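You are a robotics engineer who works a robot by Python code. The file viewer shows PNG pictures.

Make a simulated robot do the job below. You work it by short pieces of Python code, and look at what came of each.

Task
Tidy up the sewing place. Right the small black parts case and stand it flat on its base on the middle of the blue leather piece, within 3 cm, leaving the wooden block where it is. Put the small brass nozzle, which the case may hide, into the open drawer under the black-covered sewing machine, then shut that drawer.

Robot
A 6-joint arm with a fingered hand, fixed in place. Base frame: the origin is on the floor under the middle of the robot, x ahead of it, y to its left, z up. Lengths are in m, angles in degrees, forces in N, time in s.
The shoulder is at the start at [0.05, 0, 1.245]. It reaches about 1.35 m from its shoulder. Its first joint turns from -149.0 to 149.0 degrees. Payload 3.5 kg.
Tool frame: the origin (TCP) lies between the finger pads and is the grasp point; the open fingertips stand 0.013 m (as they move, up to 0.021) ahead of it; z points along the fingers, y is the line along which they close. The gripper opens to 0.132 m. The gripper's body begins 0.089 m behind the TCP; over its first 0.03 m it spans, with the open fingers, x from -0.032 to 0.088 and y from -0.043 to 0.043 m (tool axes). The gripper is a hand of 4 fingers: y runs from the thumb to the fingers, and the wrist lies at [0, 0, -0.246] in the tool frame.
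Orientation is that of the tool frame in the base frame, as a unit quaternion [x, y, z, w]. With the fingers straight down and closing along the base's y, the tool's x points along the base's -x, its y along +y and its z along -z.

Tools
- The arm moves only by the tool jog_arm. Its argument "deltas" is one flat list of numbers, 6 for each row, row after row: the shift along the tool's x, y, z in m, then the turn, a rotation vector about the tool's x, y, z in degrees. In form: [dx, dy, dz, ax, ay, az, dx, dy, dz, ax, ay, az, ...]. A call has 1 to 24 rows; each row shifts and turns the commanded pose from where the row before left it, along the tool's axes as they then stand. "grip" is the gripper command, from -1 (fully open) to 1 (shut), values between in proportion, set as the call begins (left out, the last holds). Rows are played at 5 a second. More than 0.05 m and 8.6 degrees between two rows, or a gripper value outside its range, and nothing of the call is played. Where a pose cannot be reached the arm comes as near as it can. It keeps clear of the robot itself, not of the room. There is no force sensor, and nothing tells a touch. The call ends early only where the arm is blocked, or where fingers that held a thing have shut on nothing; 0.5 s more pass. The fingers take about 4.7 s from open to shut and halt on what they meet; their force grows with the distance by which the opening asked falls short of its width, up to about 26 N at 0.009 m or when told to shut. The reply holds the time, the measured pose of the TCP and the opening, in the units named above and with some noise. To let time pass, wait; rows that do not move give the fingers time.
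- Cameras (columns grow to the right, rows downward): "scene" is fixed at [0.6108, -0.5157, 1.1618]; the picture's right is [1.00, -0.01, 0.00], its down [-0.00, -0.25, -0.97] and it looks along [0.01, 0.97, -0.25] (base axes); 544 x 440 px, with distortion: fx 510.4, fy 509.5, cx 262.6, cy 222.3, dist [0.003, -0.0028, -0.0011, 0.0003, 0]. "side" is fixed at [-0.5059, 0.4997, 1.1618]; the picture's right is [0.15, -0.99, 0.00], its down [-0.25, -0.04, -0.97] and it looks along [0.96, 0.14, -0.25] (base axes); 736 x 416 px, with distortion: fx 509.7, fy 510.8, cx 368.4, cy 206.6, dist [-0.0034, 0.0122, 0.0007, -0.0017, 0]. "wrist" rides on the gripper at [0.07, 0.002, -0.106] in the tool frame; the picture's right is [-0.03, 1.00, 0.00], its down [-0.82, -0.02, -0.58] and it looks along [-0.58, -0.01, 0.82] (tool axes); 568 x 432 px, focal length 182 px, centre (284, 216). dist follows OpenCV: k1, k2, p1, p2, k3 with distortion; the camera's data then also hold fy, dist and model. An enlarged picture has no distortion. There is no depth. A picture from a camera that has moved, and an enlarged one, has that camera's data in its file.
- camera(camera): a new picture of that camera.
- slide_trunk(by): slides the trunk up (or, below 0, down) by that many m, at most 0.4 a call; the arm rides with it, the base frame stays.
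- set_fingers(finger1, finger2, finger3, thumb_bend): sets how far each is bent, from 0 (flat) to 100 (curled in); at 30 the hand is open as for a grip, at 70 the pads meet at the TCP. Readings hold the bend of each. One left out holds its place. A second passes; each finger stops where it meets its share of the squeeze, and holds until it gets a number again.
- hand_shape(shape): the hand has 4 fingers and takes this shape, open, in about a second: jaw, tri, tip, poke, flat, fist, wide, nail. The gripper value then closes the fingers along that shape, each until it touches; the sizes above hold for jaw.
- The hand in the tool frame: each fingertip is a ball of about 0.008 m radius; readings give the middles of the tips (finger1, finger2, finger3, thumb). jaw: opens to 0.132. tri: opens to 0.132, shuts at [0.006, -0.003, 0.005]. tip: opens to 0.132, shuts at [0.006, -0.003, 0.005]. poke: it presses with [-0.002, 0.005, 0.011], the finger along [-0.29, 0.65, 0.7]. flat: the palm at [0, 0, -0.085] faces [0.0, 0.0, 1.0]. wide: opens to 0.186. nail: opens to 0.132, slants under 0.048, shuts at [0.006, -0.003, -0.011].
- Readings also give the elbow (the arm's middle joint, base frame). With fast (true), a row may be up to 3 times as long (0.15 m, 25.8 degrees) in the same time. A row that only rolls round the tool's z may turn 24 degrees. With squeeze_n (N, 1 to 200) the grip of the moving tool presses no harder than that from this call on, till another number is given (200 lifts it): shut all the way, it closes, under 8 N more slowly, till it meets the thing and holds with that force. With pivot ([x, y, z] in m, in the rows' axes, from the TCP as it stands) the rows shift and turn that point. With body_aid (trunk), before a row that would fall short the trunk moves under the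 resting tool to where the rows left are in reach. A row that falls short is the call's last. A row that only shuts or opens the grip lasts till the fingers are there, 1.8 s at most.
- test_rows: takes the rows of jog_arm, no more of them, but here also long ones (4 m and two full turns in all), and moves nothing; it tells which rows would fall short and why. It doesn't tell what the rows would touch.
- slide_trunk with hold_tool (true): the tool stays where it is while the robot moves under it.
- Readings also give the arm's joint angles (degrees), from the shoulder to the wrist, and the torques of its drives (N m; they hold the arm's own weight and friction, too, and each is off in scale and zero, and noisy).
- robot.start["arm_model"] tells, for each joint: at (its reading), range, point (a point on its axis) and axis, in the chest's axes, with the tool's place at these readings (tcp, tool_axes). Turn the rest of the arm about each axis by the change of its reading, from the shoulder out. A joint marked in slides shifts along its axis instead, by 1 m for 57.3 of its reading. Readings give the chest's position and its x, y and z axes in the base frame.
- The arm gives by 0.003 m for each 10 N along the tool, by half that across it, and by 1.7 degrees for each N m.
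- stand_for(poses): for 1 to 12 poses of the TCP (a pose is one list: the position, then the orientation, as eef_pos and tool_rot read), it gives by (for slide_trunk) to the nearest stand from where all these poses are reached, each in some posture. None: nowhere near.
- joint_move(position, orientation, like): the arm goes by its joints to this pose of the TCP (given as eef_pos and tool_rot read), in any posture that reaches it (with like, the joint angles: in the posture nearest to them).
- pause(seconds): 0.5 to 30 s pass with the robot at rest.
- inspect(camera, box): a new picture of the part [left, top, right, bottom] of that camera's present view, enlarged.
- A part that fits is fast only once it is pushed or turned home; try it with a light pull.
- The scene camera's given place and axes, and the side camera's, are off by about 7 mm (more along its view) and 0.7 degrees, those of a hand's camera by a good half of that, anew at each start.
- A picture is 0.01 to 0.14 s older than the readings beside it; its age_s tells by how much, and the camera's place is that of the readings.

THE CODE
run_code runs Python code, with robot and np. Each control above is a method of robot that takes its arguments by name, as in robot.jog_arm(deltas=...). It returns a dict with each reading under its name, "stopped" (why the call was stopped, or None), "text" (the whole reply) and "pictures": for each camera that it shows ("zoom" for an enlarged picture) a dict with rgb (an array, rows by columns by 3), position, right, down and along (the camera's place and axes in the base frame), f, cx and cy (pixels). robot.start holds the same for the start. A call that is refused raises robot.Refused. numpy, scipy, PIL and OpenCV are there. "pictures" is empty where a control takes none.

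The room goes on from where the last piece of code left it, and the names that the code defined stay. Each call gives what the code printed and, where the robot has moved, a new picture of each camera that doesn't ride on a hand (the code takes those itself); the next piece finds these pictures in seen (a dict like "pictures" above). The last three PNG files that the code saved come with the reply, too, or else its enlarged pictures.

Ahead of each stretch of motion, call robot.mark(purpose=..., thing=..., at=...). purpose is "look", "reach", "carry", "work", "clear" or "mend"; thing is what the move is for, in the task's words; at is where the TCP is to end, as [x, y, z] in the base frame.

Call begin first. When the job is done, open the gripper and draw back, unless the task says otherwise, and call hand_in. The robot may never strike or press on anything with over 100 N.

Request:
begin()

```text
The code runs in /workdir/runs/start0.
t: 0.0
eef_pos: [0.6758, 0.0454, 0.9991]
tool_rot: [0.0, 1.0, 0.0, 0.001]
finger_gap: 0.132
shape: jaw
bend: [30.0, 30.0, 30.0, 30.0]
fingertips: [[0.0175, 0.0744, 0.0052], [-0.0179, 0.0745, 0.0055], [-0.0186, -0.0743, 0.005], [0.0178, -0.0732, 0.005]]
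joint angles: [-4.3, 0.0, 4.2, 4.2, 0.0, -90.0, -85.7]
joint torques: [-0.02, -0.07, 0.06, 0.01, -0.01, -0.05, 0.02]
elbow: [0.5765, 0.0389, 1.2444]
trunk travel left (down, up): [-0.91, 0.06]
chest position: [-0.0002, -0.0009, 1.2439]
chest axes: [[1.0, 0.0, 0.0], [0.0, 1.0, 0.0], [0.0, 0.0, 1.0]]
at 0 s; pictures: scene, side
```

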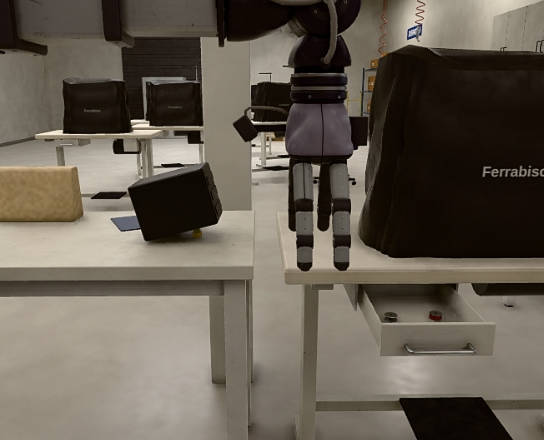

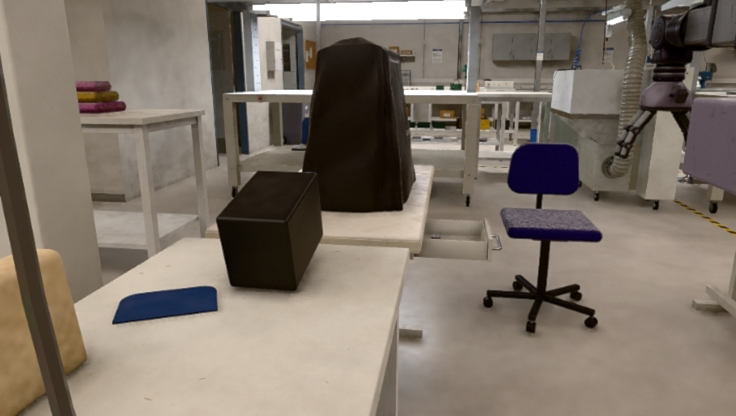

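```python
import pprint, cv2
from PIL import Image
print(robot.start.keys())
pprint.pprint(robot.start['arm_model'])
for k,v in robot.start['pictures'].items():
    print(k,{a:b for a,b in v.items() if a!='rgb'})
z1=robot.inspect(camera='scene',box=[100,145,240,255])
z2=robot.inspect(camera='side',box=[100,150,340,340])
w0=robot.camera(camera='wrist')
print(z1['text']); print({a:b for a,b in z1['pictures']['zoom'].items() if a!='rgb'})
Image.fromarray(z1['pictures']['zoom']['rgb']).save('a.png')
Image.fromarray(z2['pictures']['zoom']['rgb']).save('b.png')
Image.fromarray(w0['pictures']['wrist']['rgb']).save('c.png')
```

```text
dict_keys(['stopped', 'text', 't', 'eef_pos', 'tool_rot', 'finger_gap', 'shape', 'bend', 'fingertips', 'joint angles', 'joint torques', 'elbow', 'trunk travel left (down, up)', 'chest position', 'chest axes', 'pictures', 'arm_model'])
{'at': [-4.28, 0.0, 4.22, 4.22, 0.0, -90.0, -85.72],
 'axis': [[0.0, 0.0, -1.0],
          [0.0, 0.0, 0.0],
          [0.9972, 0.0747, 0.0],
          [0.9972, 0.0747, 0.0],
          [0.9972, 0.0747, 0.0],
          [0.0747, -0.9972, 0.0001],
          [0.0, -0.0001, -1.0]],
 'point': [[0.05, 0.0, -0.11],
           [0.05, 0.0, 0.0],
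           [0.4825, 0.0324, 0.0],
           [0.5759, 0.0394, 0.0],
           [0.5759, 0.0394, 0.0],
           [0.6757, 0.0469, 0.0],
           [0.6757, 0.0468, -0.065]],
 'range': [[-147.0, 147.0],
           [0.0, 0.0],
           [0.0, 18.0],
           [0.0, 18.0],
           [-164.0, 164.0],
           [-115.0, 115.0],
           [-172.0, 172.0]],
 'slides': [False, False, True, True, False, False, False],
 'tcp': [0.6757, 0.0468, -0.2463],
 'tool_axes': [[-1.0, 0.0, 0.0], [0.0, 1.0, -0.0001], [0.0, -0.0001, -1.0]]}
scene {'position': array([ 0.6108, -0.5157,  1.1618]), 'right': array([ 1.    , -0.0068,  0.    ]), 'down': array([-0.0017, -0.2488, -0.9685]), 'along': array([ 0.0065,  0.9685, -0.2488]), 'f': 510.4, 'cx': 262.6, 'cy': 222.3, 'fy': 509.5, 'dist': array([ 0.003 , -0.0028, -0.0011,  0.0003,  0.    ]), 'model': 'radial', 'age_s': 0.035}
wrist {'position': array([0.606 , 0.0488, 1.1042]), 'right': array([2.410e-02, 9.997e-01, 8.000e-04]), 'down': array([ 0.815 , -0.0201,  0.5792]), 'along': array([ 0.579 , -0.0133, -0.8152]), 'f': 182.2, 'cx': 284.0, 'cy': 216.0, 'age_s': 0.033}
side {'position': array([-0.5059,  0.4997,  1.1618]), 'right': array([ 0.1453, -0.9894,  0.    ]), 'down': array([-0.2469, -0.0363, -0.9684]), 'along': array([ 0.9581,  0.1407, -0.2495]), 'f': 509.7, 'cx': 368.4, 'cy': 206.6, 'fy': 510.8, 'dist': array([-0.0034,  0.0122,  0.0007, -0.0017,  0.    ]), 'model': 'radial', 'age_s': 0.033}
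3.88 times; it has an f, cx and cy of its own
{'position': array([ 0.6108, -0.5157,  1.1618]), 'right': array([ 1.    , -0.0068,  0.    ]), 'down': array([-0.0017, -0.2488, -0.9685]), 'along': array([ 0.0065,  0.9685, -0.2488]), 'f': 1982.4, 'cx': 631.7, 'cy': 307.2, 'age_s': 0.035}
at 0 s; pictures: a.png, b.png, c.png
```

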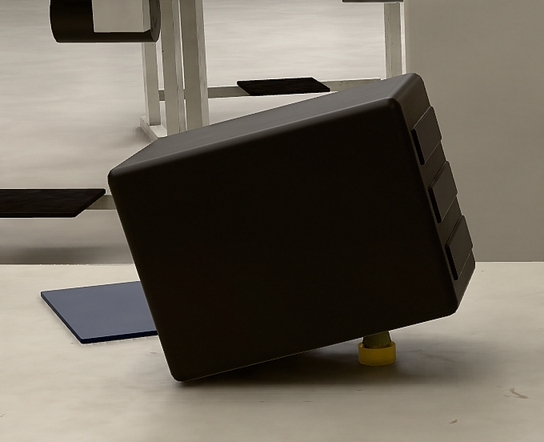

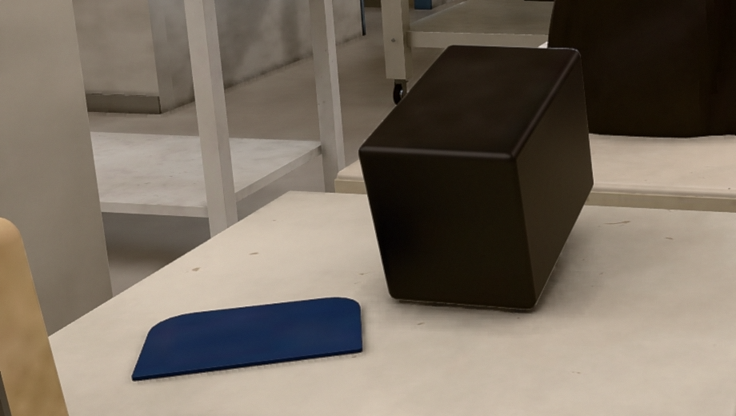

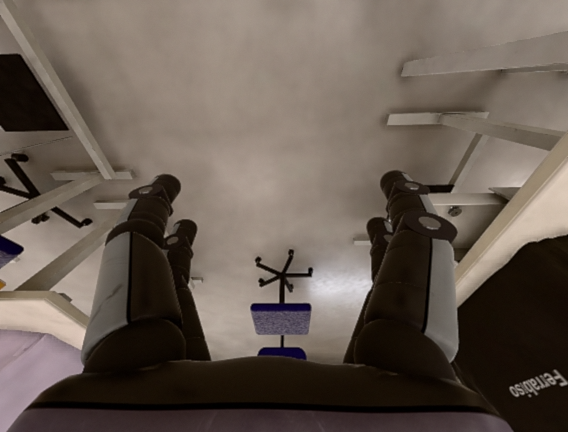

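```python
def Z(cam,box,name=None,gamma=None):
    r=robot.inspect(camera=cam,box=box); p=r['pictures']['zoom']
    if name: save(p,name,gamma)
    return p
def save(p,name,gamma=None,scale=1):
    im=p['rgb']
    if gamma: im=(255*(im/255.)**gamma).astype(np.uint8)
    if scale!=1: im=cv2.resize(im,None,fx=scale,fy=scale,interpolation=cv2.INTER_CUBIC)
    Image.fromarray(im).save(name)
zs1=Z('scene',[120,155,230,245]); save(zs1,'a.png',0.5,2)
zd1=Z('side',[170,165,390,295]); save(zd1,'b.png',0.5,2)
zs2=Z('scene',[175,212,220,248]); save(zs2,'c.png',0.6,1)
for p in (zs1,zd1,zs2): print(p['rgb'].shape,p['f'],p['cx'],p['cy'])
```

```text
(442, 544, 3) 2501.0 701.3 330.0
(416, 736, 3) 1634.8 650.9 133.0
(442, 544, 3) 6167.4 1058.7 127.5
at 0 s; pictures: a.png, b.png, c.png
```

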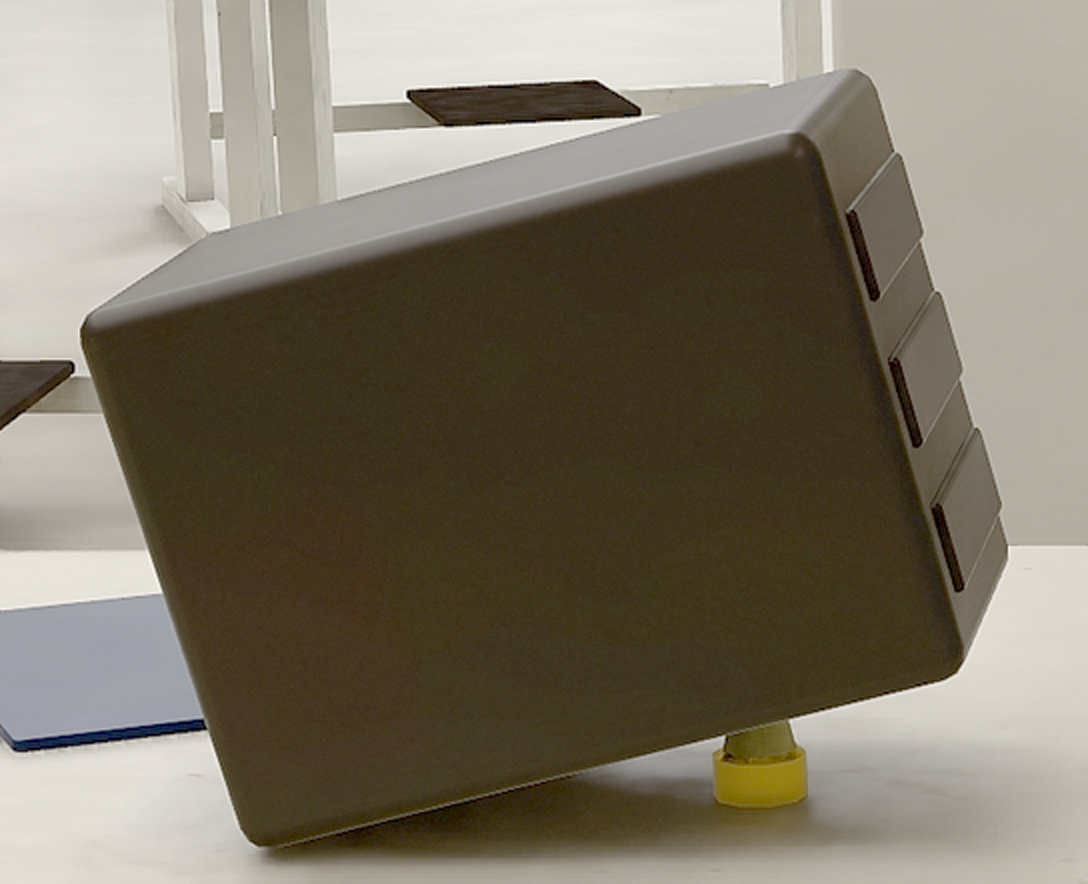

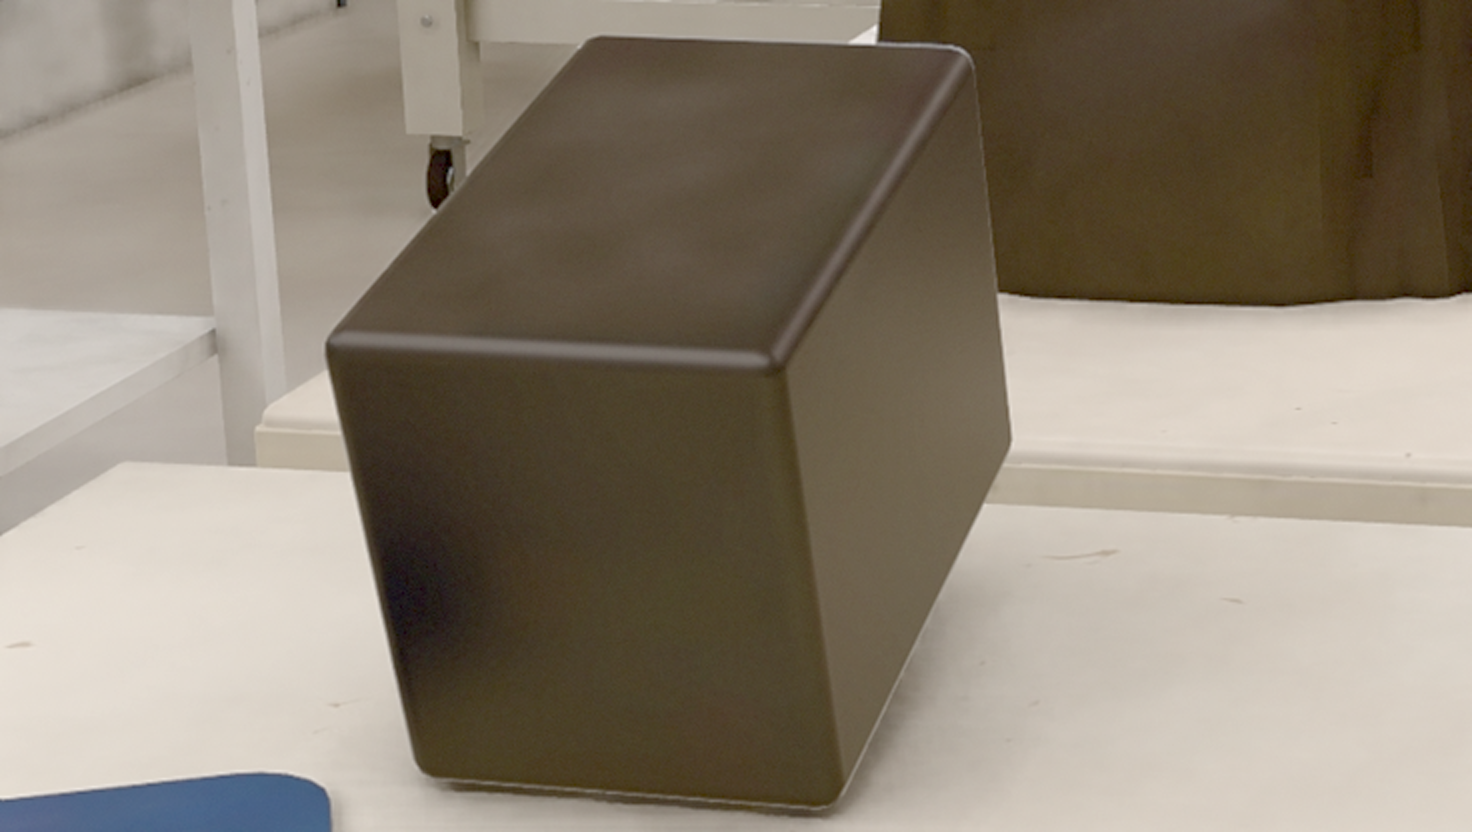

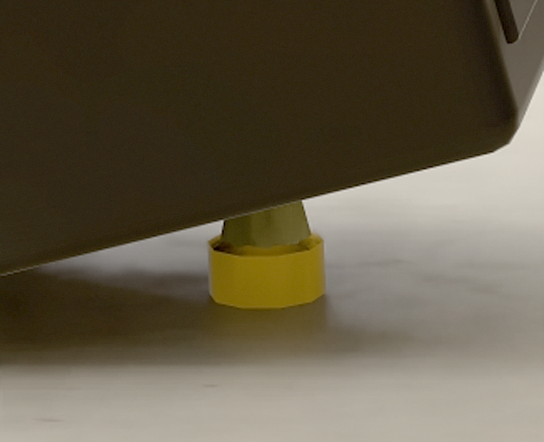

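```python
from scipy.spatial.transform import Rotation as R
from scipy.optimize import least_squares
np.set_printoptions(precision=4,suppress=True)
def ray(p,u,v,s=1):
    u=(u+.5)/s-.5; v=(v+.5)/s-.5
    d=np.array(p['along'])+np.array(p['right'])*(u-p['cx'])/p['f']+np.array(p['down'])*(v-p['cy'])/p.get('fy',p['f'])
    return np.array(p['position']),d/np.linalg.norm(d)
def tri(*rs):
    A=np.zeros((3,3));b=np.zeros(3)
    for o,d in rs:
        M=np.eye(3)-np.outer(d,d);A+=M;b+=M@o
    x=np.linalg.solve(A,b)
    return x,[round(float(np.linalg.norm(np.cross(x-o,d))),4) for o,d in rs]
def onz(r,z):
    o,d=r; return o+d*(z-o[2])/d[2]
def proj(p,X,s=1):
    X=np.array(X)-p['position']
    z=X@p['along']
    u=p['cx']+p['f']*(X@p['right'])/z; v=p['cy']+p.get('fy',p['f'])*(X@p['down'])/z
    return np.stack([(u+.5)*s-.5,(v+.5)*s-.5],-1)
print('top -x -y',tri(ray(zs1,90,325,2),ray(zd1,778,360,2)))
print('top +x -y',tri(ray(zs1,803,145,2),ray(zd1,962,56,2)))
print('top +x +y',tri(ray(zs1,855,75,2),ray(zd1,592,42,2)))
print('top -x +y',tri(ray(zs1,213,237,2),ray(zd1,335,342,2)))
print('bot -x -y',tri(ray(zs1,257,842,2),ray(zd1,836,803,2)))
print('bot +x -y',tri(ray(zs1,955,670,2),ray(zd1,1008,445,2)))
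zs3=Z('scene',[335,265,515,375]); save(zs3,'a.png',0.8,2)
zd3=Z('side',[400,200,520,275]); save(zd3,'b.png',0.8,2)
zd4=Z('side',[100,270,230,340]); save(zd4,'c.png',0.8,2)
```

```text
top -x -y (array([0.282 , 0.753 , 0.9259]), [0.0005, 0.0005])
top +x -y (array([0.4667, 0.7493, 0.9722]), [0.0002, 0.0002])
top +x +y (array([0.468 , 0.8694, 0.9734]), [0.0005, 0.0005])
top -x +y (array([0.2857, 0.8764, 0.9264]), [0.0012, 0.0012])
bot -x -y (array([0.3169, 0.7528, 0.7871]), [0.0, 0.0])
bot +x -y (array([0.5024, 0.7463, 0.8349]), [0.0004, 0.0004])
at 0 s; pictures: a.png, b.png, c.png
```

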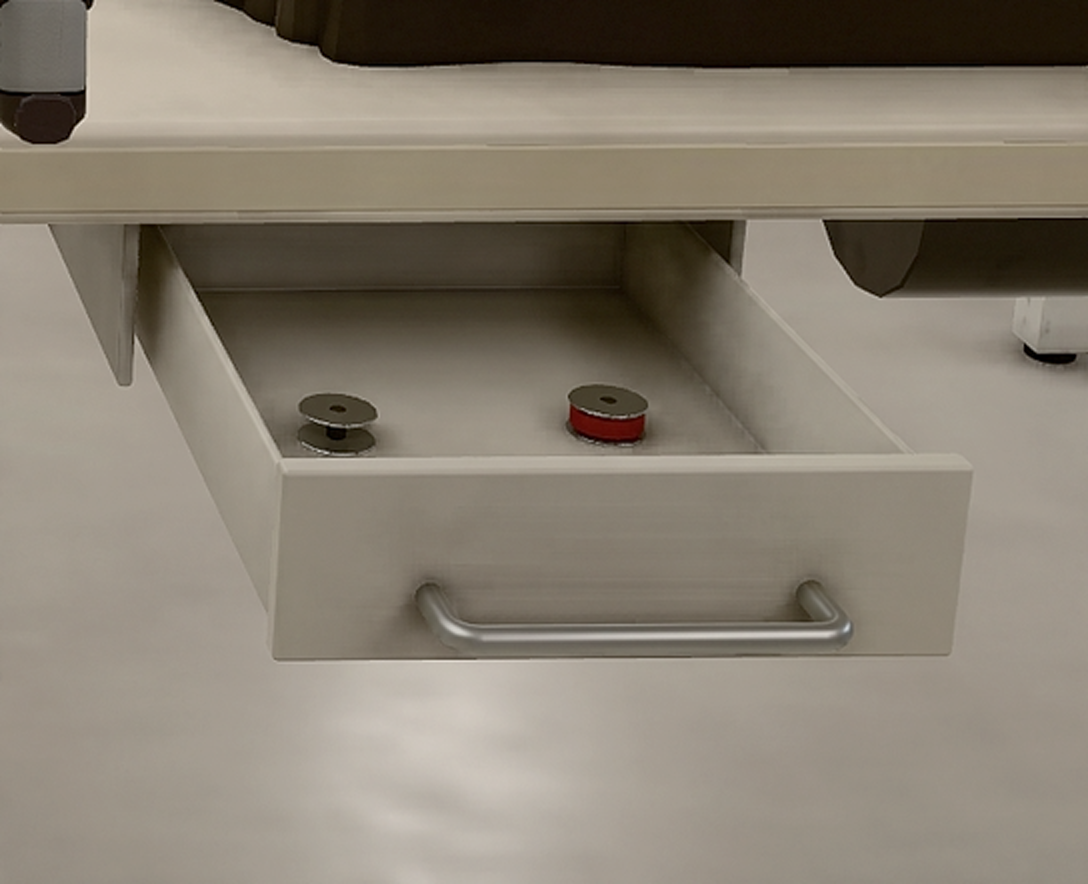

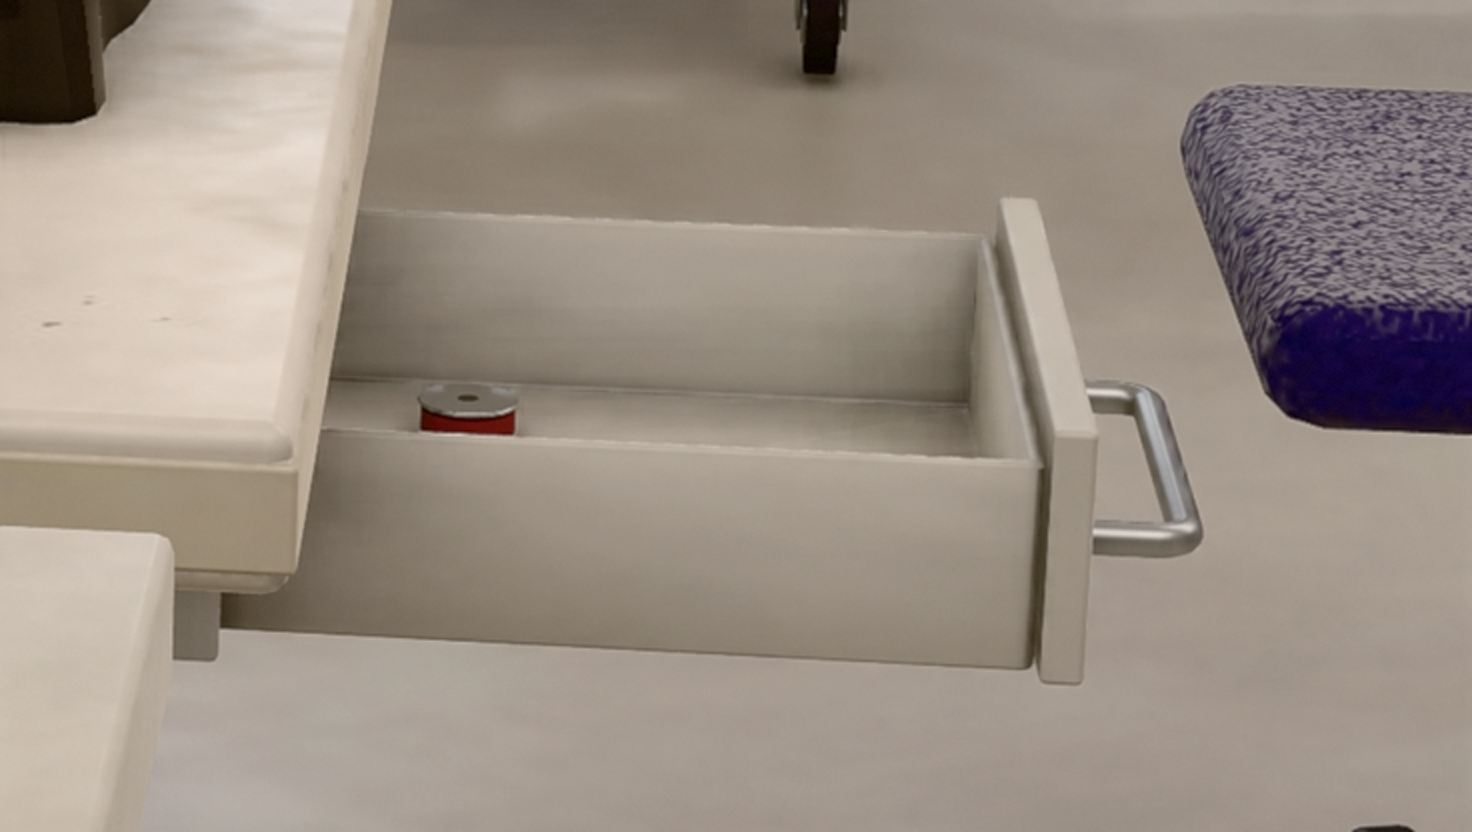

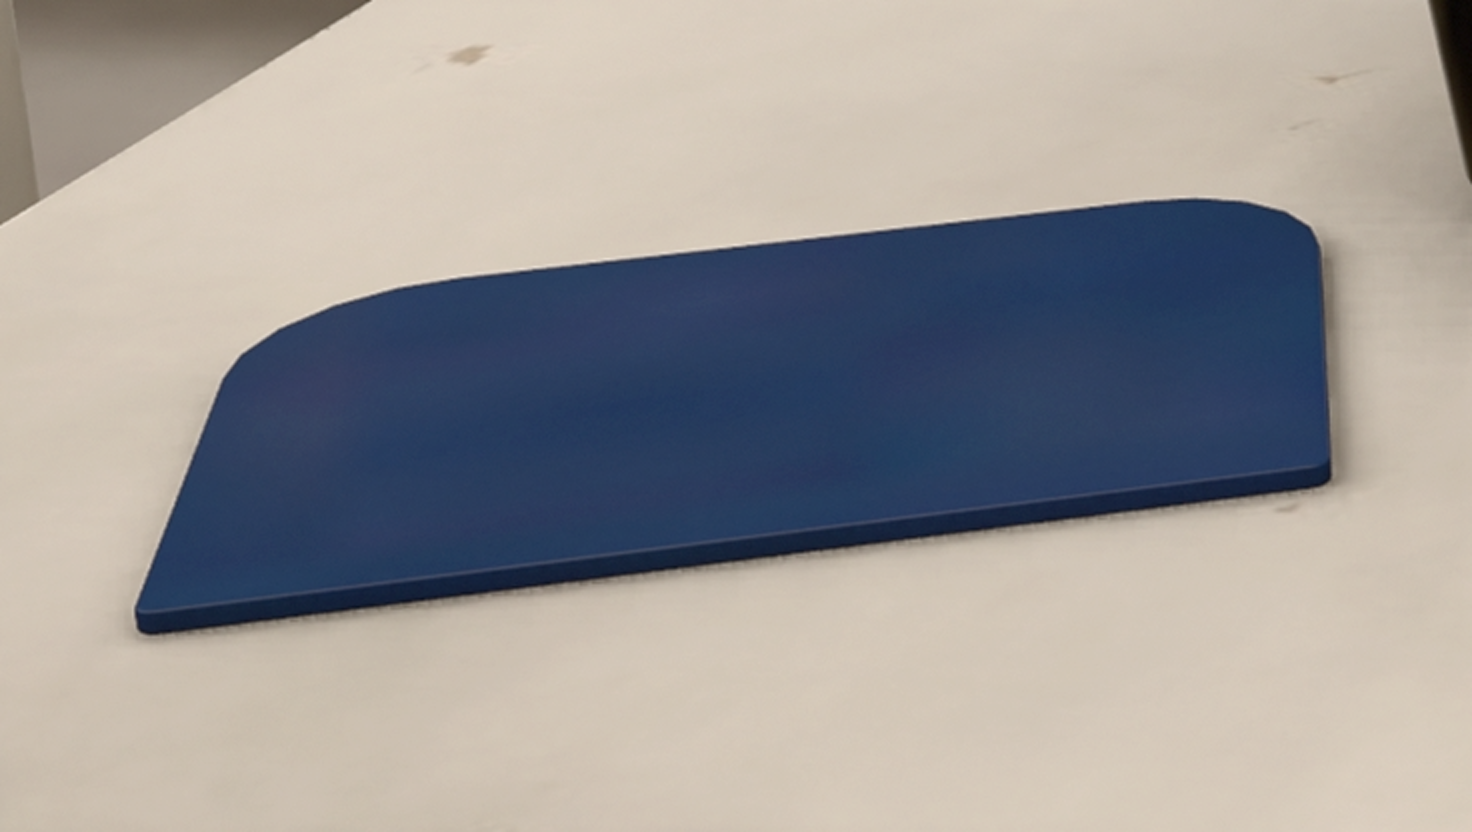

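```python
print('drawer front top-left outer',tri(ray(zs3,283,474,2),ray(zd3,1096,434,2)))
print('drawer front top-right outer',tri(ray(zs3,972,469,2),ray(zd3,1035,199,2)))
print('drawer front bot-left outer',tri(ray(zs3,275,659,2),ray(zd3,1082,683,2)))
print('red bobbin top',tri(ray(zs3,607,400,2),ray(zd3,468,398,2)))
print('handle left corner',tri(ray(zs3,455,633,2),ray(zd3,1180,535,2)))
print('handle right corner',tri(ray(zs3,838,629,2),ray(zd3,1143,398,2)))
zs4=Z('scene',[0,155,150,250]); save(zs4,'a.png',0.8,2)
zd5=Z('side',[0,230,240,416]); save(zd5,'b.png',0.8,2)
zs5=Z('scene',[215,195,365,315]); save(zs5,'c.png',0.6,2)
```

```text
drawer front top-left outer (array([0.839 , 0.3592, 0.7355]), [0.0017, 0.0017])
drawer front top-right outer (array([1.052 , 0.3577, 0.7364]), [0.0025, 0.0025])
drawer front bot-left outer (array([0.84  , 0.359 , 0.6716]), [0.0024, 0.0024])
red bobbin top (array([0.9945, 0.512 , 0.6893]), [0.0025, 0.0025])
handle left corner (array([0.8873, 0.3322, 0.6951]), [0.0023, 0.0023])
handle right corner (array([1.0033, 0.3308, 0.6957]), [0.0033, 0.0033])
at 0 s; pictures: a.png, b.png, c.png
```

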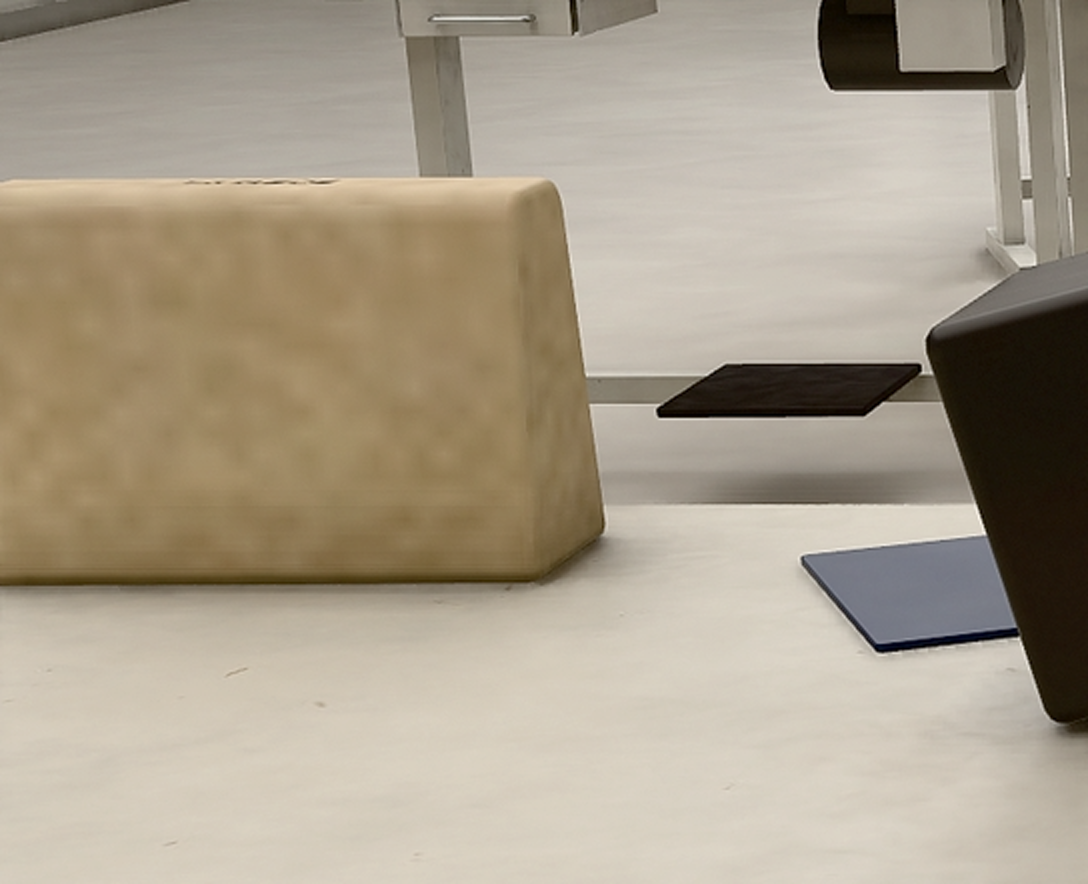

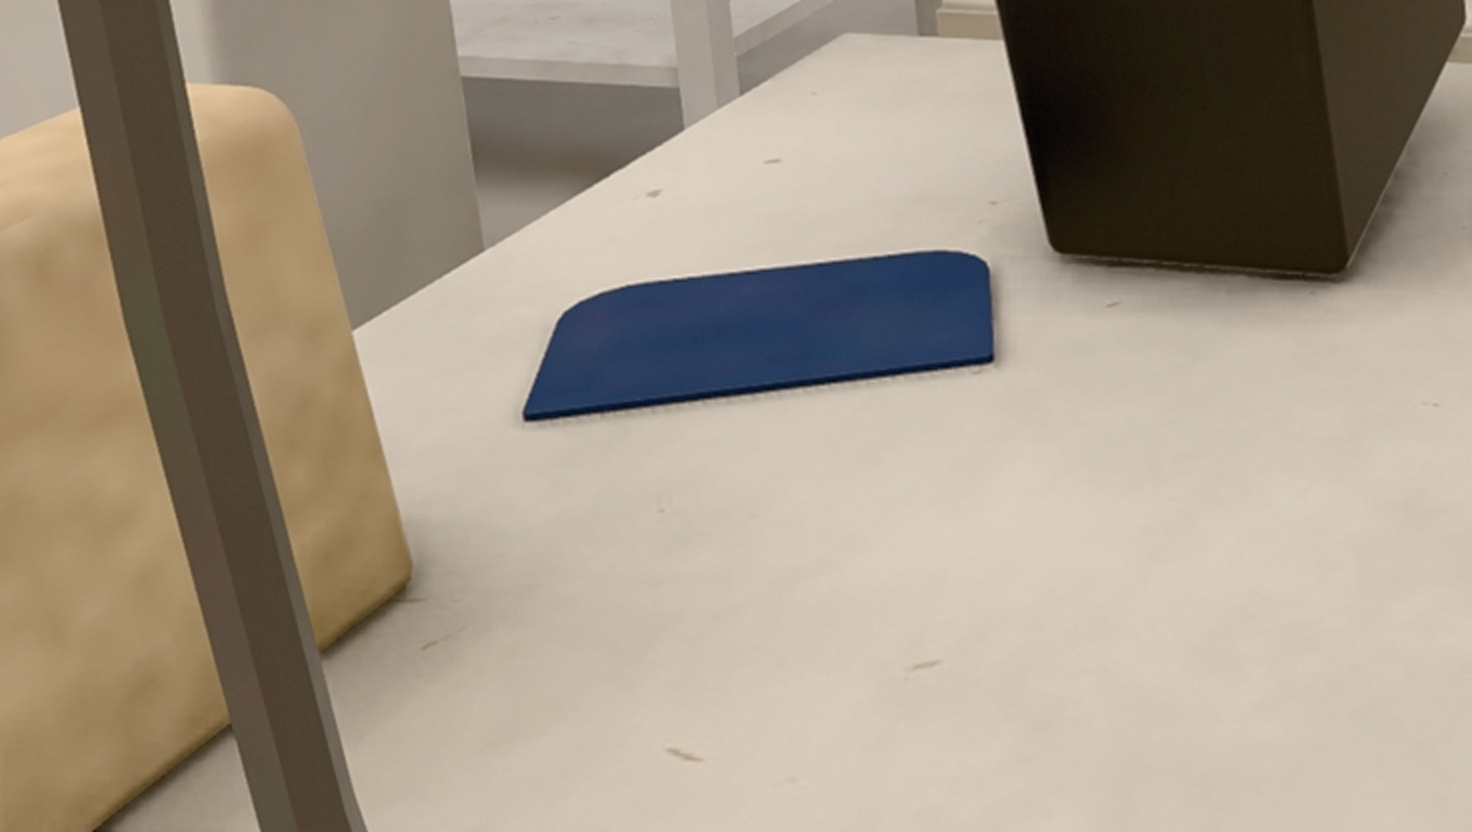

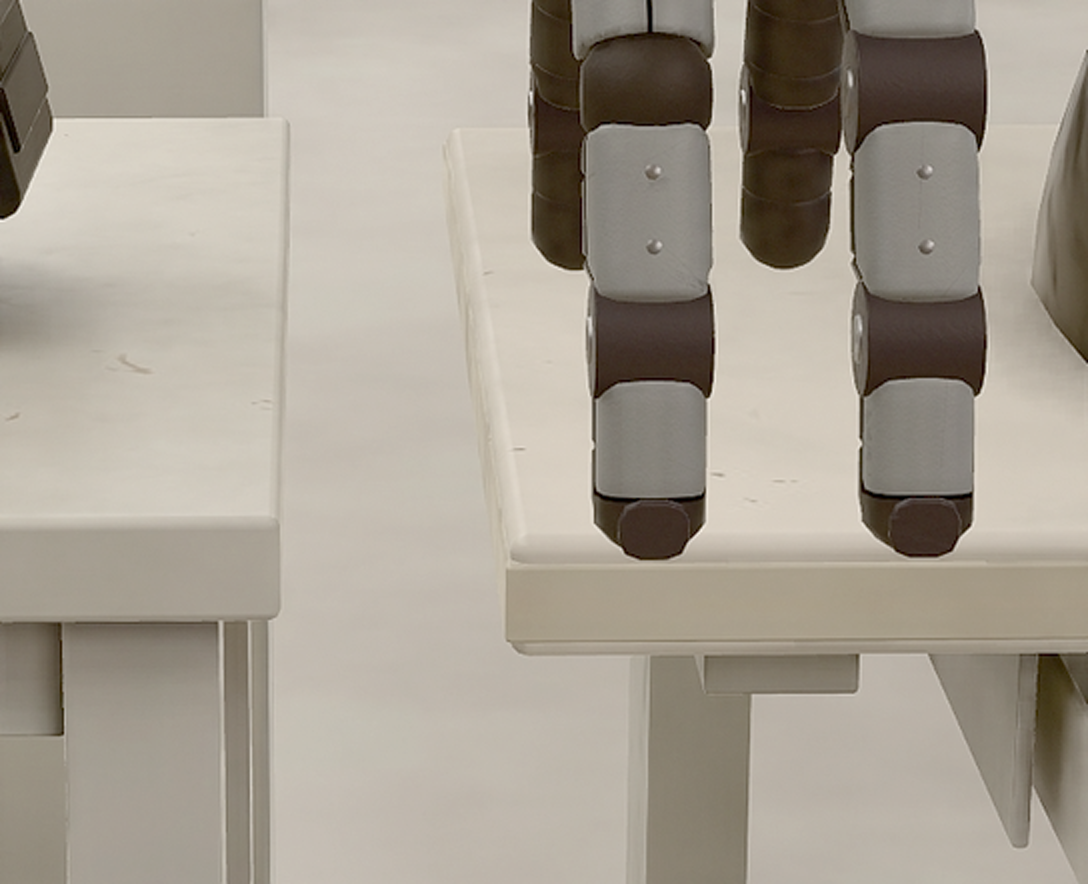

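```python
A=tri(ray(zs4,878,644,2),ray(zd4,1329,464,2)); B=tri(ray(zs4,802,557,2),ray(zd4,137,611,2))
print('leather',A,B)
zt=(A[0][2]+B[0][2])/2
pts=[(137,611),(1329,464),(1321,252),(1290,214),(1245,201),(1190,198),(470,277),(400,289),(330,306),(275,331),(240,356),(222,380)]
L=np.array([onz(ray(zd4,u,v,2),zt) for u,v in pts]);print(L)
print(cv2.minAreaRect((L[:,:2]).astype(np.float32)))
m=cv2.moments((L[:,:2]*1000).astype(np.float32));print(m['m10']/m['m00'],m['m01']/m['m00'])
print('block corner',tri(ray(zs4,537,581,2),ray(zd5,410,585,2)))
print('block top',tri(ray(zs4,525,190,2),ray(zd5,280,100,2)))
print('mark',tri(ray(zs5,133,364,2),ray(zd1,1090,554,2)))
print('mark',tri(ray(zs4,236,672,2),ray(zd5,684,753,2)))
print('mark',tri(ray(zs4,320,705,2),ray(zd5,925,665,2)))
print('table corner',tri(ray(zs5,277,519,2),ray(zd3,168,536,2)))
print('table far corner',tri(ray(zs5,287,119,2),ray(zd1,120,462,2)))
print('sew table corner',tri(ray(zs5,507,567,2),ray(zd3,296,468,2)))
print('rail',tri(ray(zs3,120,385,2),ray(zd3,217,660,2)))
print('nozzle front bottom',onz(ray(zs2,267,309),0.785))
s=robot.start
Rt=R.from_quat(s['tool_rot'])
tips=np.array(s['eef_pos'])+Rt.apply(s['fingertips'])
print(tips, proj(zs5,tips,2))
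zd6=Z('side',[590,90,736,190]); print(proj(zd6,tips,2))
def draw(p,X,name,s=2,gamma=0.6,rad=None):
    im=(255*(p['rgb']/255.)**gamma).astype(np.uint8); im=cv2.resize(im,None,fx=s,fy=s,interpolation=cv2.INTER_CUBIC)
    for x in np.atleast_2d(X):
        u,v=proj(p,x,s); r=3 if rad is None else rad*p['f']*s/((x-p['position'])@p['along'])
        cv2.circle(im,(int(round(u)),int(round(v))),int(r),(0,255,0),1)
    Image.fromarray(im).save(name)
draw(zd6,tips,'a.png',rad=0.008);draw(zs5,tips,'b.png',rad=0.008)
```

```text
leather (array([0.2256, 0.8595, 0.7863]), [0.0006, 0.0006]) (array([0.1567, 1.0016, 0.7863]), [0.0014, 0.0014])
[[0.1594 1.0039 0.7863]
 [0.2268 0.8603 0.7863]
 [0.2986 0.8941 0.7863]
 [0.3121 0.9055 0.7863]
 [0.316  0.915  0.7863]
 [0.3158 0.9243 0.7863]
 [0.27   1.0222 0.7863]
 [0.2642 1.0305 0.7863]
 [0.2567 1.0375 0.7863]
 [0.247  1.0404 0.7863]
 [0.2379 1.0402 0.7863]
 [0.2297 1.0377 0.7863]]
((0.24179613590240479, 0.9553739428520203), (0.10791891068220139, 0.15941210091114044), 25.16117286682129)
240.99688255995244 954.7138370736455
block corner (array([0.0554, 0.9711, 0.7831]), [0.0007, 0.0007])
block top (array([0.0575, 0.9909, 0.9405]), [0.0016, 0.0016])
mark (array([0.5444, 0.7285, 0.7835]), [0.0008, 0.0008])
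mark (array([-0.0118,  0.84  ,  0.7826]), [0.0023, 0.0023])
mark (array([0.0379, 0.7954, 0.7821]), [0.0019, 0.0019])
table corner (array([0.5965, 0.5685, 0.7815]), [0.0012, 0.0012])
table far corner (array([0.5952, 1.1132, 0.7824]), [0.0006, 0.0006])
sew table corner (array([0.6667, 0.5455, 0.7741]), [0.0011, 0.0011])
rail (array([0.8298, 0.5705, 0.6697]), [0.0021, 0.0021])
nozzle front bottom [0.4451 0.7915 0.785 ]
[[ 0.6583  0.1198  0.9939]
 [ 0.6937  0.1199  0.9936]
 [ 0.6944 -0.0289  0.9941]
 [ 0.658  -0.0278  0.9941]] [[588.6848 228.9672]
 [787.7528 229.723 ]
 [924.2502 500.292 ]
 [661.3278 498.7876]]
[[ 469.5711  544.6125]
 [ 425.8323  525.5933]
 [1022.2799  535.4628]
 [1082.119   556.8166]]
at 0 s; pictures: a.png, b.png
```

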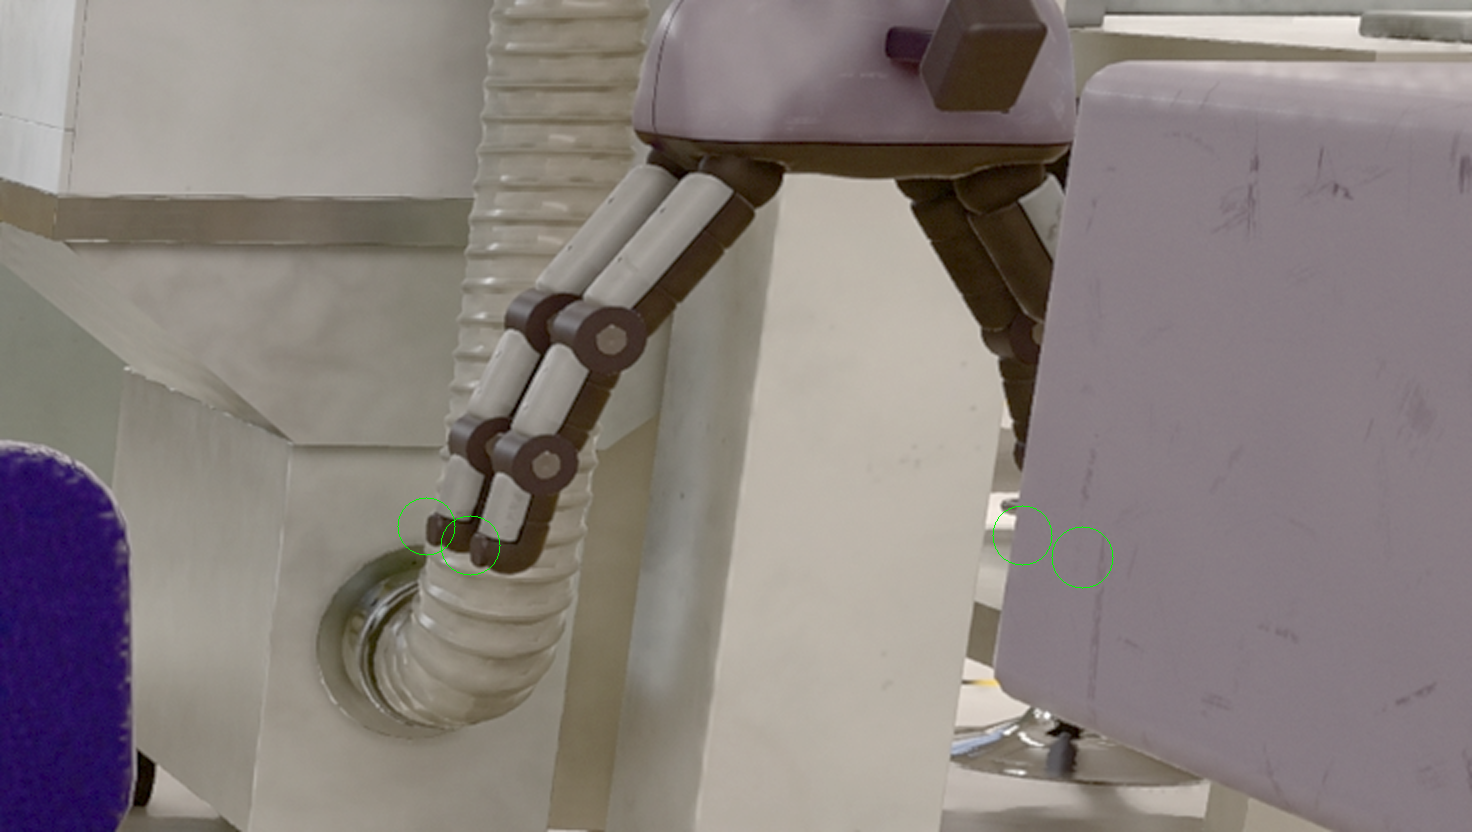

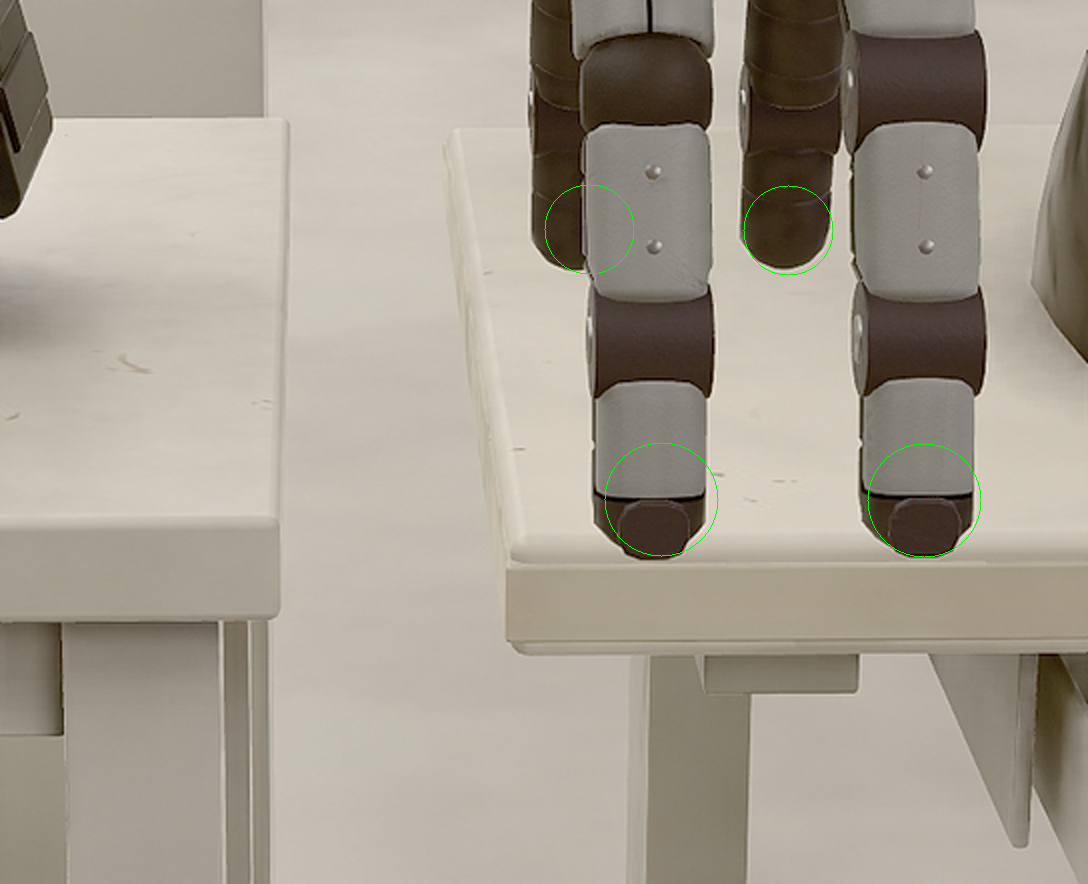

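```python
from scipy.spatial.transform import Slerp
from scipy.interpolate import CubicSpline
cmdP=np.array([0.6757,0.046,0.9987]); cmdR=R.from_quat([0,1,0,0])
last=robot.start
def rows_from(poses,P=None,Rr=None):
    P=cmdP.copy() if P is None else P; Rr=cmdR if Rr is None else Rr
    out=[]
    for p,r in poses:
        out+=list(Rr.inv().apply(np.array(p)-P))+list((Rr.inv()*r).as_rotvec(degrees=True))
        P=np.array(p);Rr=r
    return [float(x) for x in out]
Rdown=R.from_quat([0,1,0,0])
Rg=R.from_euler('z',-1.7,degrees=True)*R.from_euler('y',-14.3,degrees=True)*Rdown
print(Rg.as_matrix())
top=np.array([0.3752,0.820,0.9515]); nrm=-Rg.apply([0,0,1])
for poses in ([(top+0.08*nrm,Rg)],[(top+0.08*nrm,Rg),(top-0.01*nrm,Rg)],[(cmdP+[0,0,-0.02],Rdown),(cmdP+[0,0,-0.05],Rdown),(cmdP+[0,0,-0.1],Rdown),(cmdP+[0,0,-0.3],Rdown)],[(cmdP+[0,0,0.05],Rdown),(cmdP+[0,0,0.1],Rdown)]):
    print(robot.test_rows(deltas=rows_from(poses))['text'])
print(robot.stand_for(poses=[list(top)+list(Rg.as_quat())])['text'])
print(robot.stand_for(poses=[[0.445,0.81,0.795,0,1,0,0]])['text'])
```

```text
[[-0.9686  0.0297  0.2469]
 [ 0.0287  0.9996 -0.0073]
 [-0.247   0.     -0.969 ]]
would fall short: row 1 (row 1: the arm can't take that pose from this posture; short by 0.789 m and 14.0 degrees; no clear posture reaches the last pose from here; it does with the tool turned by [0.0, -15.0, 0.0] degrees about the base axes; with body_aid the robot looks for a place from which the rows are in reach)
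fingertips at the last pose, as now bent (base frame): [[0.341, 0.896, 1.019], [0.376, 0.895, 1.028], [0.372, 0.747, 1.028], [0.337, 0.748, 1.019]]
would fall short: row 1, 2 (row 1: the arm can't take that pose from this posture; short by 0.789 m and 14.0 degrees; no clear posture reaches the last pose from here; with body_aid the robot looks for a place from which the rows are in reach)
fingertips at the last pose, as now bent (base frame): [[0.364, 0.895, 0.932], [0.398, 0.894, 0.941], [0.394, 0.746, 0.941], [0.359, 0.747, 0.932]]
would fall short: row 1, 2, 3, 4 (row 1: the arm can't take that pose from this posture; short by 0.02 m and 0.0 degrees; the last pose is in reach with the trunk moved by -0.3 m; with body_aid the robot looks for a place from which the rows are in reach)
fingertips at the last pose, as now bent (base frame): [[0.658, 0.121, 0.693], [0.694, 0.121, 0.693], [0.694, -0.027, 0.693], [0.658, -0.027, 0.693]]
would fall short: row 1, 2 (row 1: the arm can't take that pose from this posture; short by 0.051 m and 0.0 degrees; no clear posture reaches the last pose from here; with body_aid the robot looks for a place from which the rows are in reach)
fingertips at the last pose, as now bent (base frame): [[0.658, 0.121, 1.093], [0.694, 0.121, 1.093], [0.694, -0.027, 1.093], [0.658, -0.027, 1.093]]
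by: None
by: None
at 0 s; pictures: scene, side
```

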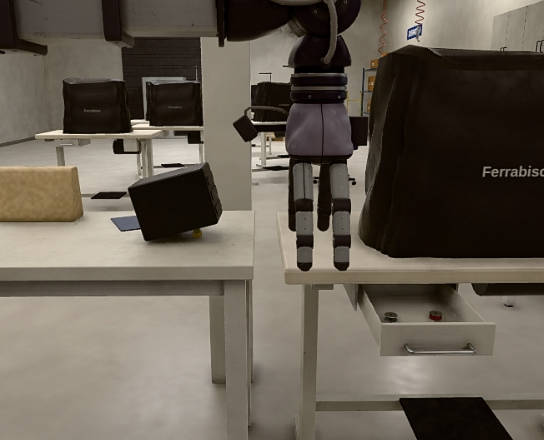

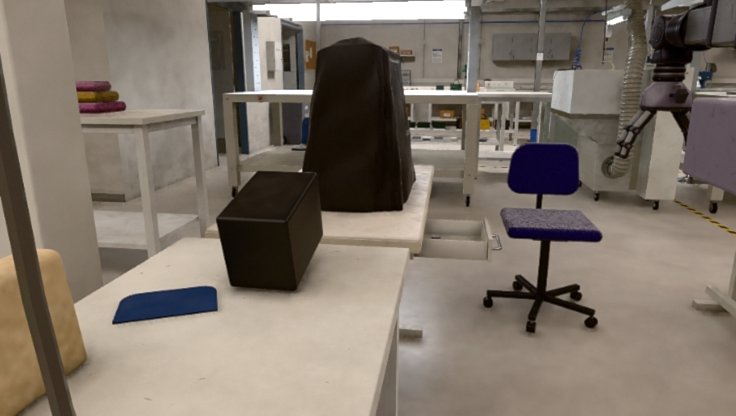

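```python
LW=0.2463
def prof(n,a=0.3):
    t=(np.arange(n)+.5)/n
    v=np.minimum(1,np.minimum(t,1-t)/a); v=np.sin(v*np.pi/2)
    return np.cumsum(v)/v.sum()
def wpath(P1,R1,n,P0=None,R0=None,a=0.3):
    P0=cmdP if P0 is None else P0; R0=cmdR if R0 is None else R0
    W0=P0-R0.apply([0,0,LW]); W1=np.array(P1)-R1.apply([0,0,LW])
    sl=Slerp([0,1],R.concatenate([R0,R1]))
    out=[]
    for s in prof(n,a):
        r=sl(min(s,1)); out.append((W0+(W1-W0)*s+r.apply([0,0,LW]),r))
    return out
def level(xy,R1):
    return np.array([xy[0],xy[1],(cmdP-cmdR.apply([0,0,LW]))[2]+R1.apply([0,0,LW])[2]])
def jog(poses,**k):
    global cmdP,cmdR,last
    last=robot.jog_arm(deltas=rows_from(poses),**k)
    cmdP,cmdR=np.array(poses[-1][0]),poses[-1][1]
    print(last['text']); print('stopped',last['stopped'],'| err',np.array(last['eef_pos'])-cmdP,(R.from_quat(last['tool_rot'])*cmdR.inv()).as_rotvec(degrees=True))
    return last
H=level([0.3777,0.819],Rg); print(H)
path=wpath(H,Rg,24)
t=robot.test_rows(deltas=rows_from(path)); print(t['text'])
print(np.linalg.norm(np.array(rows_from(path)).reshape(-1,6)[:,:3],axis=1).max())
if 'would fall short' not in t['text']:
    robot.mark(purpose='reach',thing='small black parts case',at=[0.378,0.819,0.942])
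    print(robot.hand_shape(shape='wide')['text'])
    jog(path)
    w1=robot.camera(camera='wrist')['pictures']['wrist']; save(w1,'a.png',0.6,2)
```

```text
[0.3777 0.819  1.0063]
would fall short: row 16 (row 16: the arm can't take that pose from this posture; short by 0.011 m and 0.0 degrees; another posture of the arm reaches the last pose; with body_aid the robot looks for a place from which the rows are in reach)
fingertips at the last pose, as now bent (base frame): [[0.364, 0.894, 0.997], [0.399, 0.893, 1.006], [0.394, 0.745, 1.006], [0.359, 0.746, 0.997]]
0.04411368389531508
at 0 s; pictures: scene, side
```

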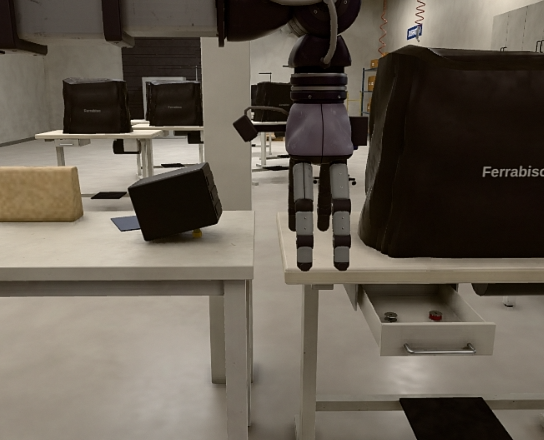

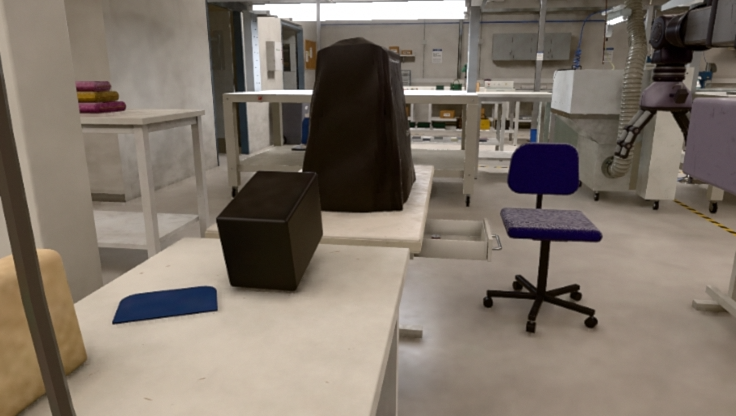

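```python
SH=np.array([0.05,0,0])
def ppath(P1,R1,n,P0=None,R0=None,a=0.3):
    P0=cmdP if P0 is None else P0; R0=cmdR if R0 is None else R0
    W0=P0-R0.apply([0,0,LW])-SH; W1=np.array(P1)-R1.apply([0,0,LW])-SH
    c=lambda W:np.array([np.hypot(W[0],W[1]),np.arctan2(W[1],W[0]),W[2]])
    c0,c1=c(W0),c(W1)
    sl=Slerp([0,1],R.concatenate([R0,R1]))
    out=[]
    for s in prof(n,a):
        q=c0+(c1-c0)*s
        r=sl(min(s,1)); out.append((SH+[q[0]*np.cos(q[1]),q[0]*np.sin(q[1]),q[2]]+r.apply([0,0,LW]),r))
    return out
for path in (wpath(H,Rg,24),wpath(H,Rg,24,a=0.15),ppath(H,Rg,24)):
    t=robot.test_rows(deltas=rows_from(path)); print(t['text'])
    print(np.linalg.norm(np.array(rows_from(path)).reshape(-1,6)[:,:3],axis=1).max())
print(np.array([p for p,r in path]))
print(t.keys())
```

```text
would fall short: row 16 (row 16: the arm can't take that pose from this posture; short by 0.011 m and 0.0 degrees; another posture of the arm reaches the last pose; with body_aid the robot looks for a place from which the rows are in reach)
fingertips at the last pose, as now bent (base frame): [[0.364, 0.894, 0.997], [0.399, 0.893, 1.006], [0.394, 0.745, 1.006], [0.359, 0.746, 0.997]]
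0.04411368389531508
every row is in reach
fingertips at the last pose, as now bent (base frame): [[0.364, 0.894, 0.997], [0.399, 0.893, 1.006], [0.394, 0.745, 1.006], [0.359, 0.746, 0.997]]
0.03868901082272811
would fall short: row 16 (row 16: the arm can't take that pose from this posture; short by 0.025 m and 0.0 degrees; another posture of the arm reaches the last pose; with body_aid the robot looks for a place from which the rows are in reach)
fingertips at the last pose, as now bent (base frame): [[0.364, 0.894, 0.997], [0.399, 0.893, 1.006], [0.394, 0.745, 1.006], [0.359, 0.746, 0.997]]
0.04992152106479691
[[0.6771 0.0504 0.9987]
 [0.681  0.0635 0.9987]
 [0.6867 0.0848 0.9987]
 [0.6933 0.1138 0.9988]
 [0.6993 0.1494 0.9988]
 [0.7037 0.19   0.999 ]
 [0.7055 0.2338 0.9991]
 [0.7042 0.2786 0.9993]
 [0.6998 0.3238 0.9996]
 [0.6922 0.3691 0.9999]
 [0.6813 0.4143 1.0002]
 [0.6671 0.4591 1.0006]
 [0.6497 0.5034 1.001 ]
 [0.6289 0.5468 1.0015]
 [0.6048 0.5892 1.002 ]
 [0.5775 0.6302 1.0026]
 [0.547  0.6697 1.0032]
 [0.5138 0.707  1.0038]
 [0.4798 0.7404 1.0045]
 [0.4474 0.7685 1.0051]
 [0.4189 0.7906 1.0056]
 [0.3967 0.8064 1.006 ]
 [0.3825 0.8159 1.0062]
 [0.3777 0.819  1.0063]]
dict_keys(['stopped', 'text', 'would fall short', 'fingertips at the last pose, as now bent (base frame)', 'pictures'])
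at 0 s; pictures: scene, side
```

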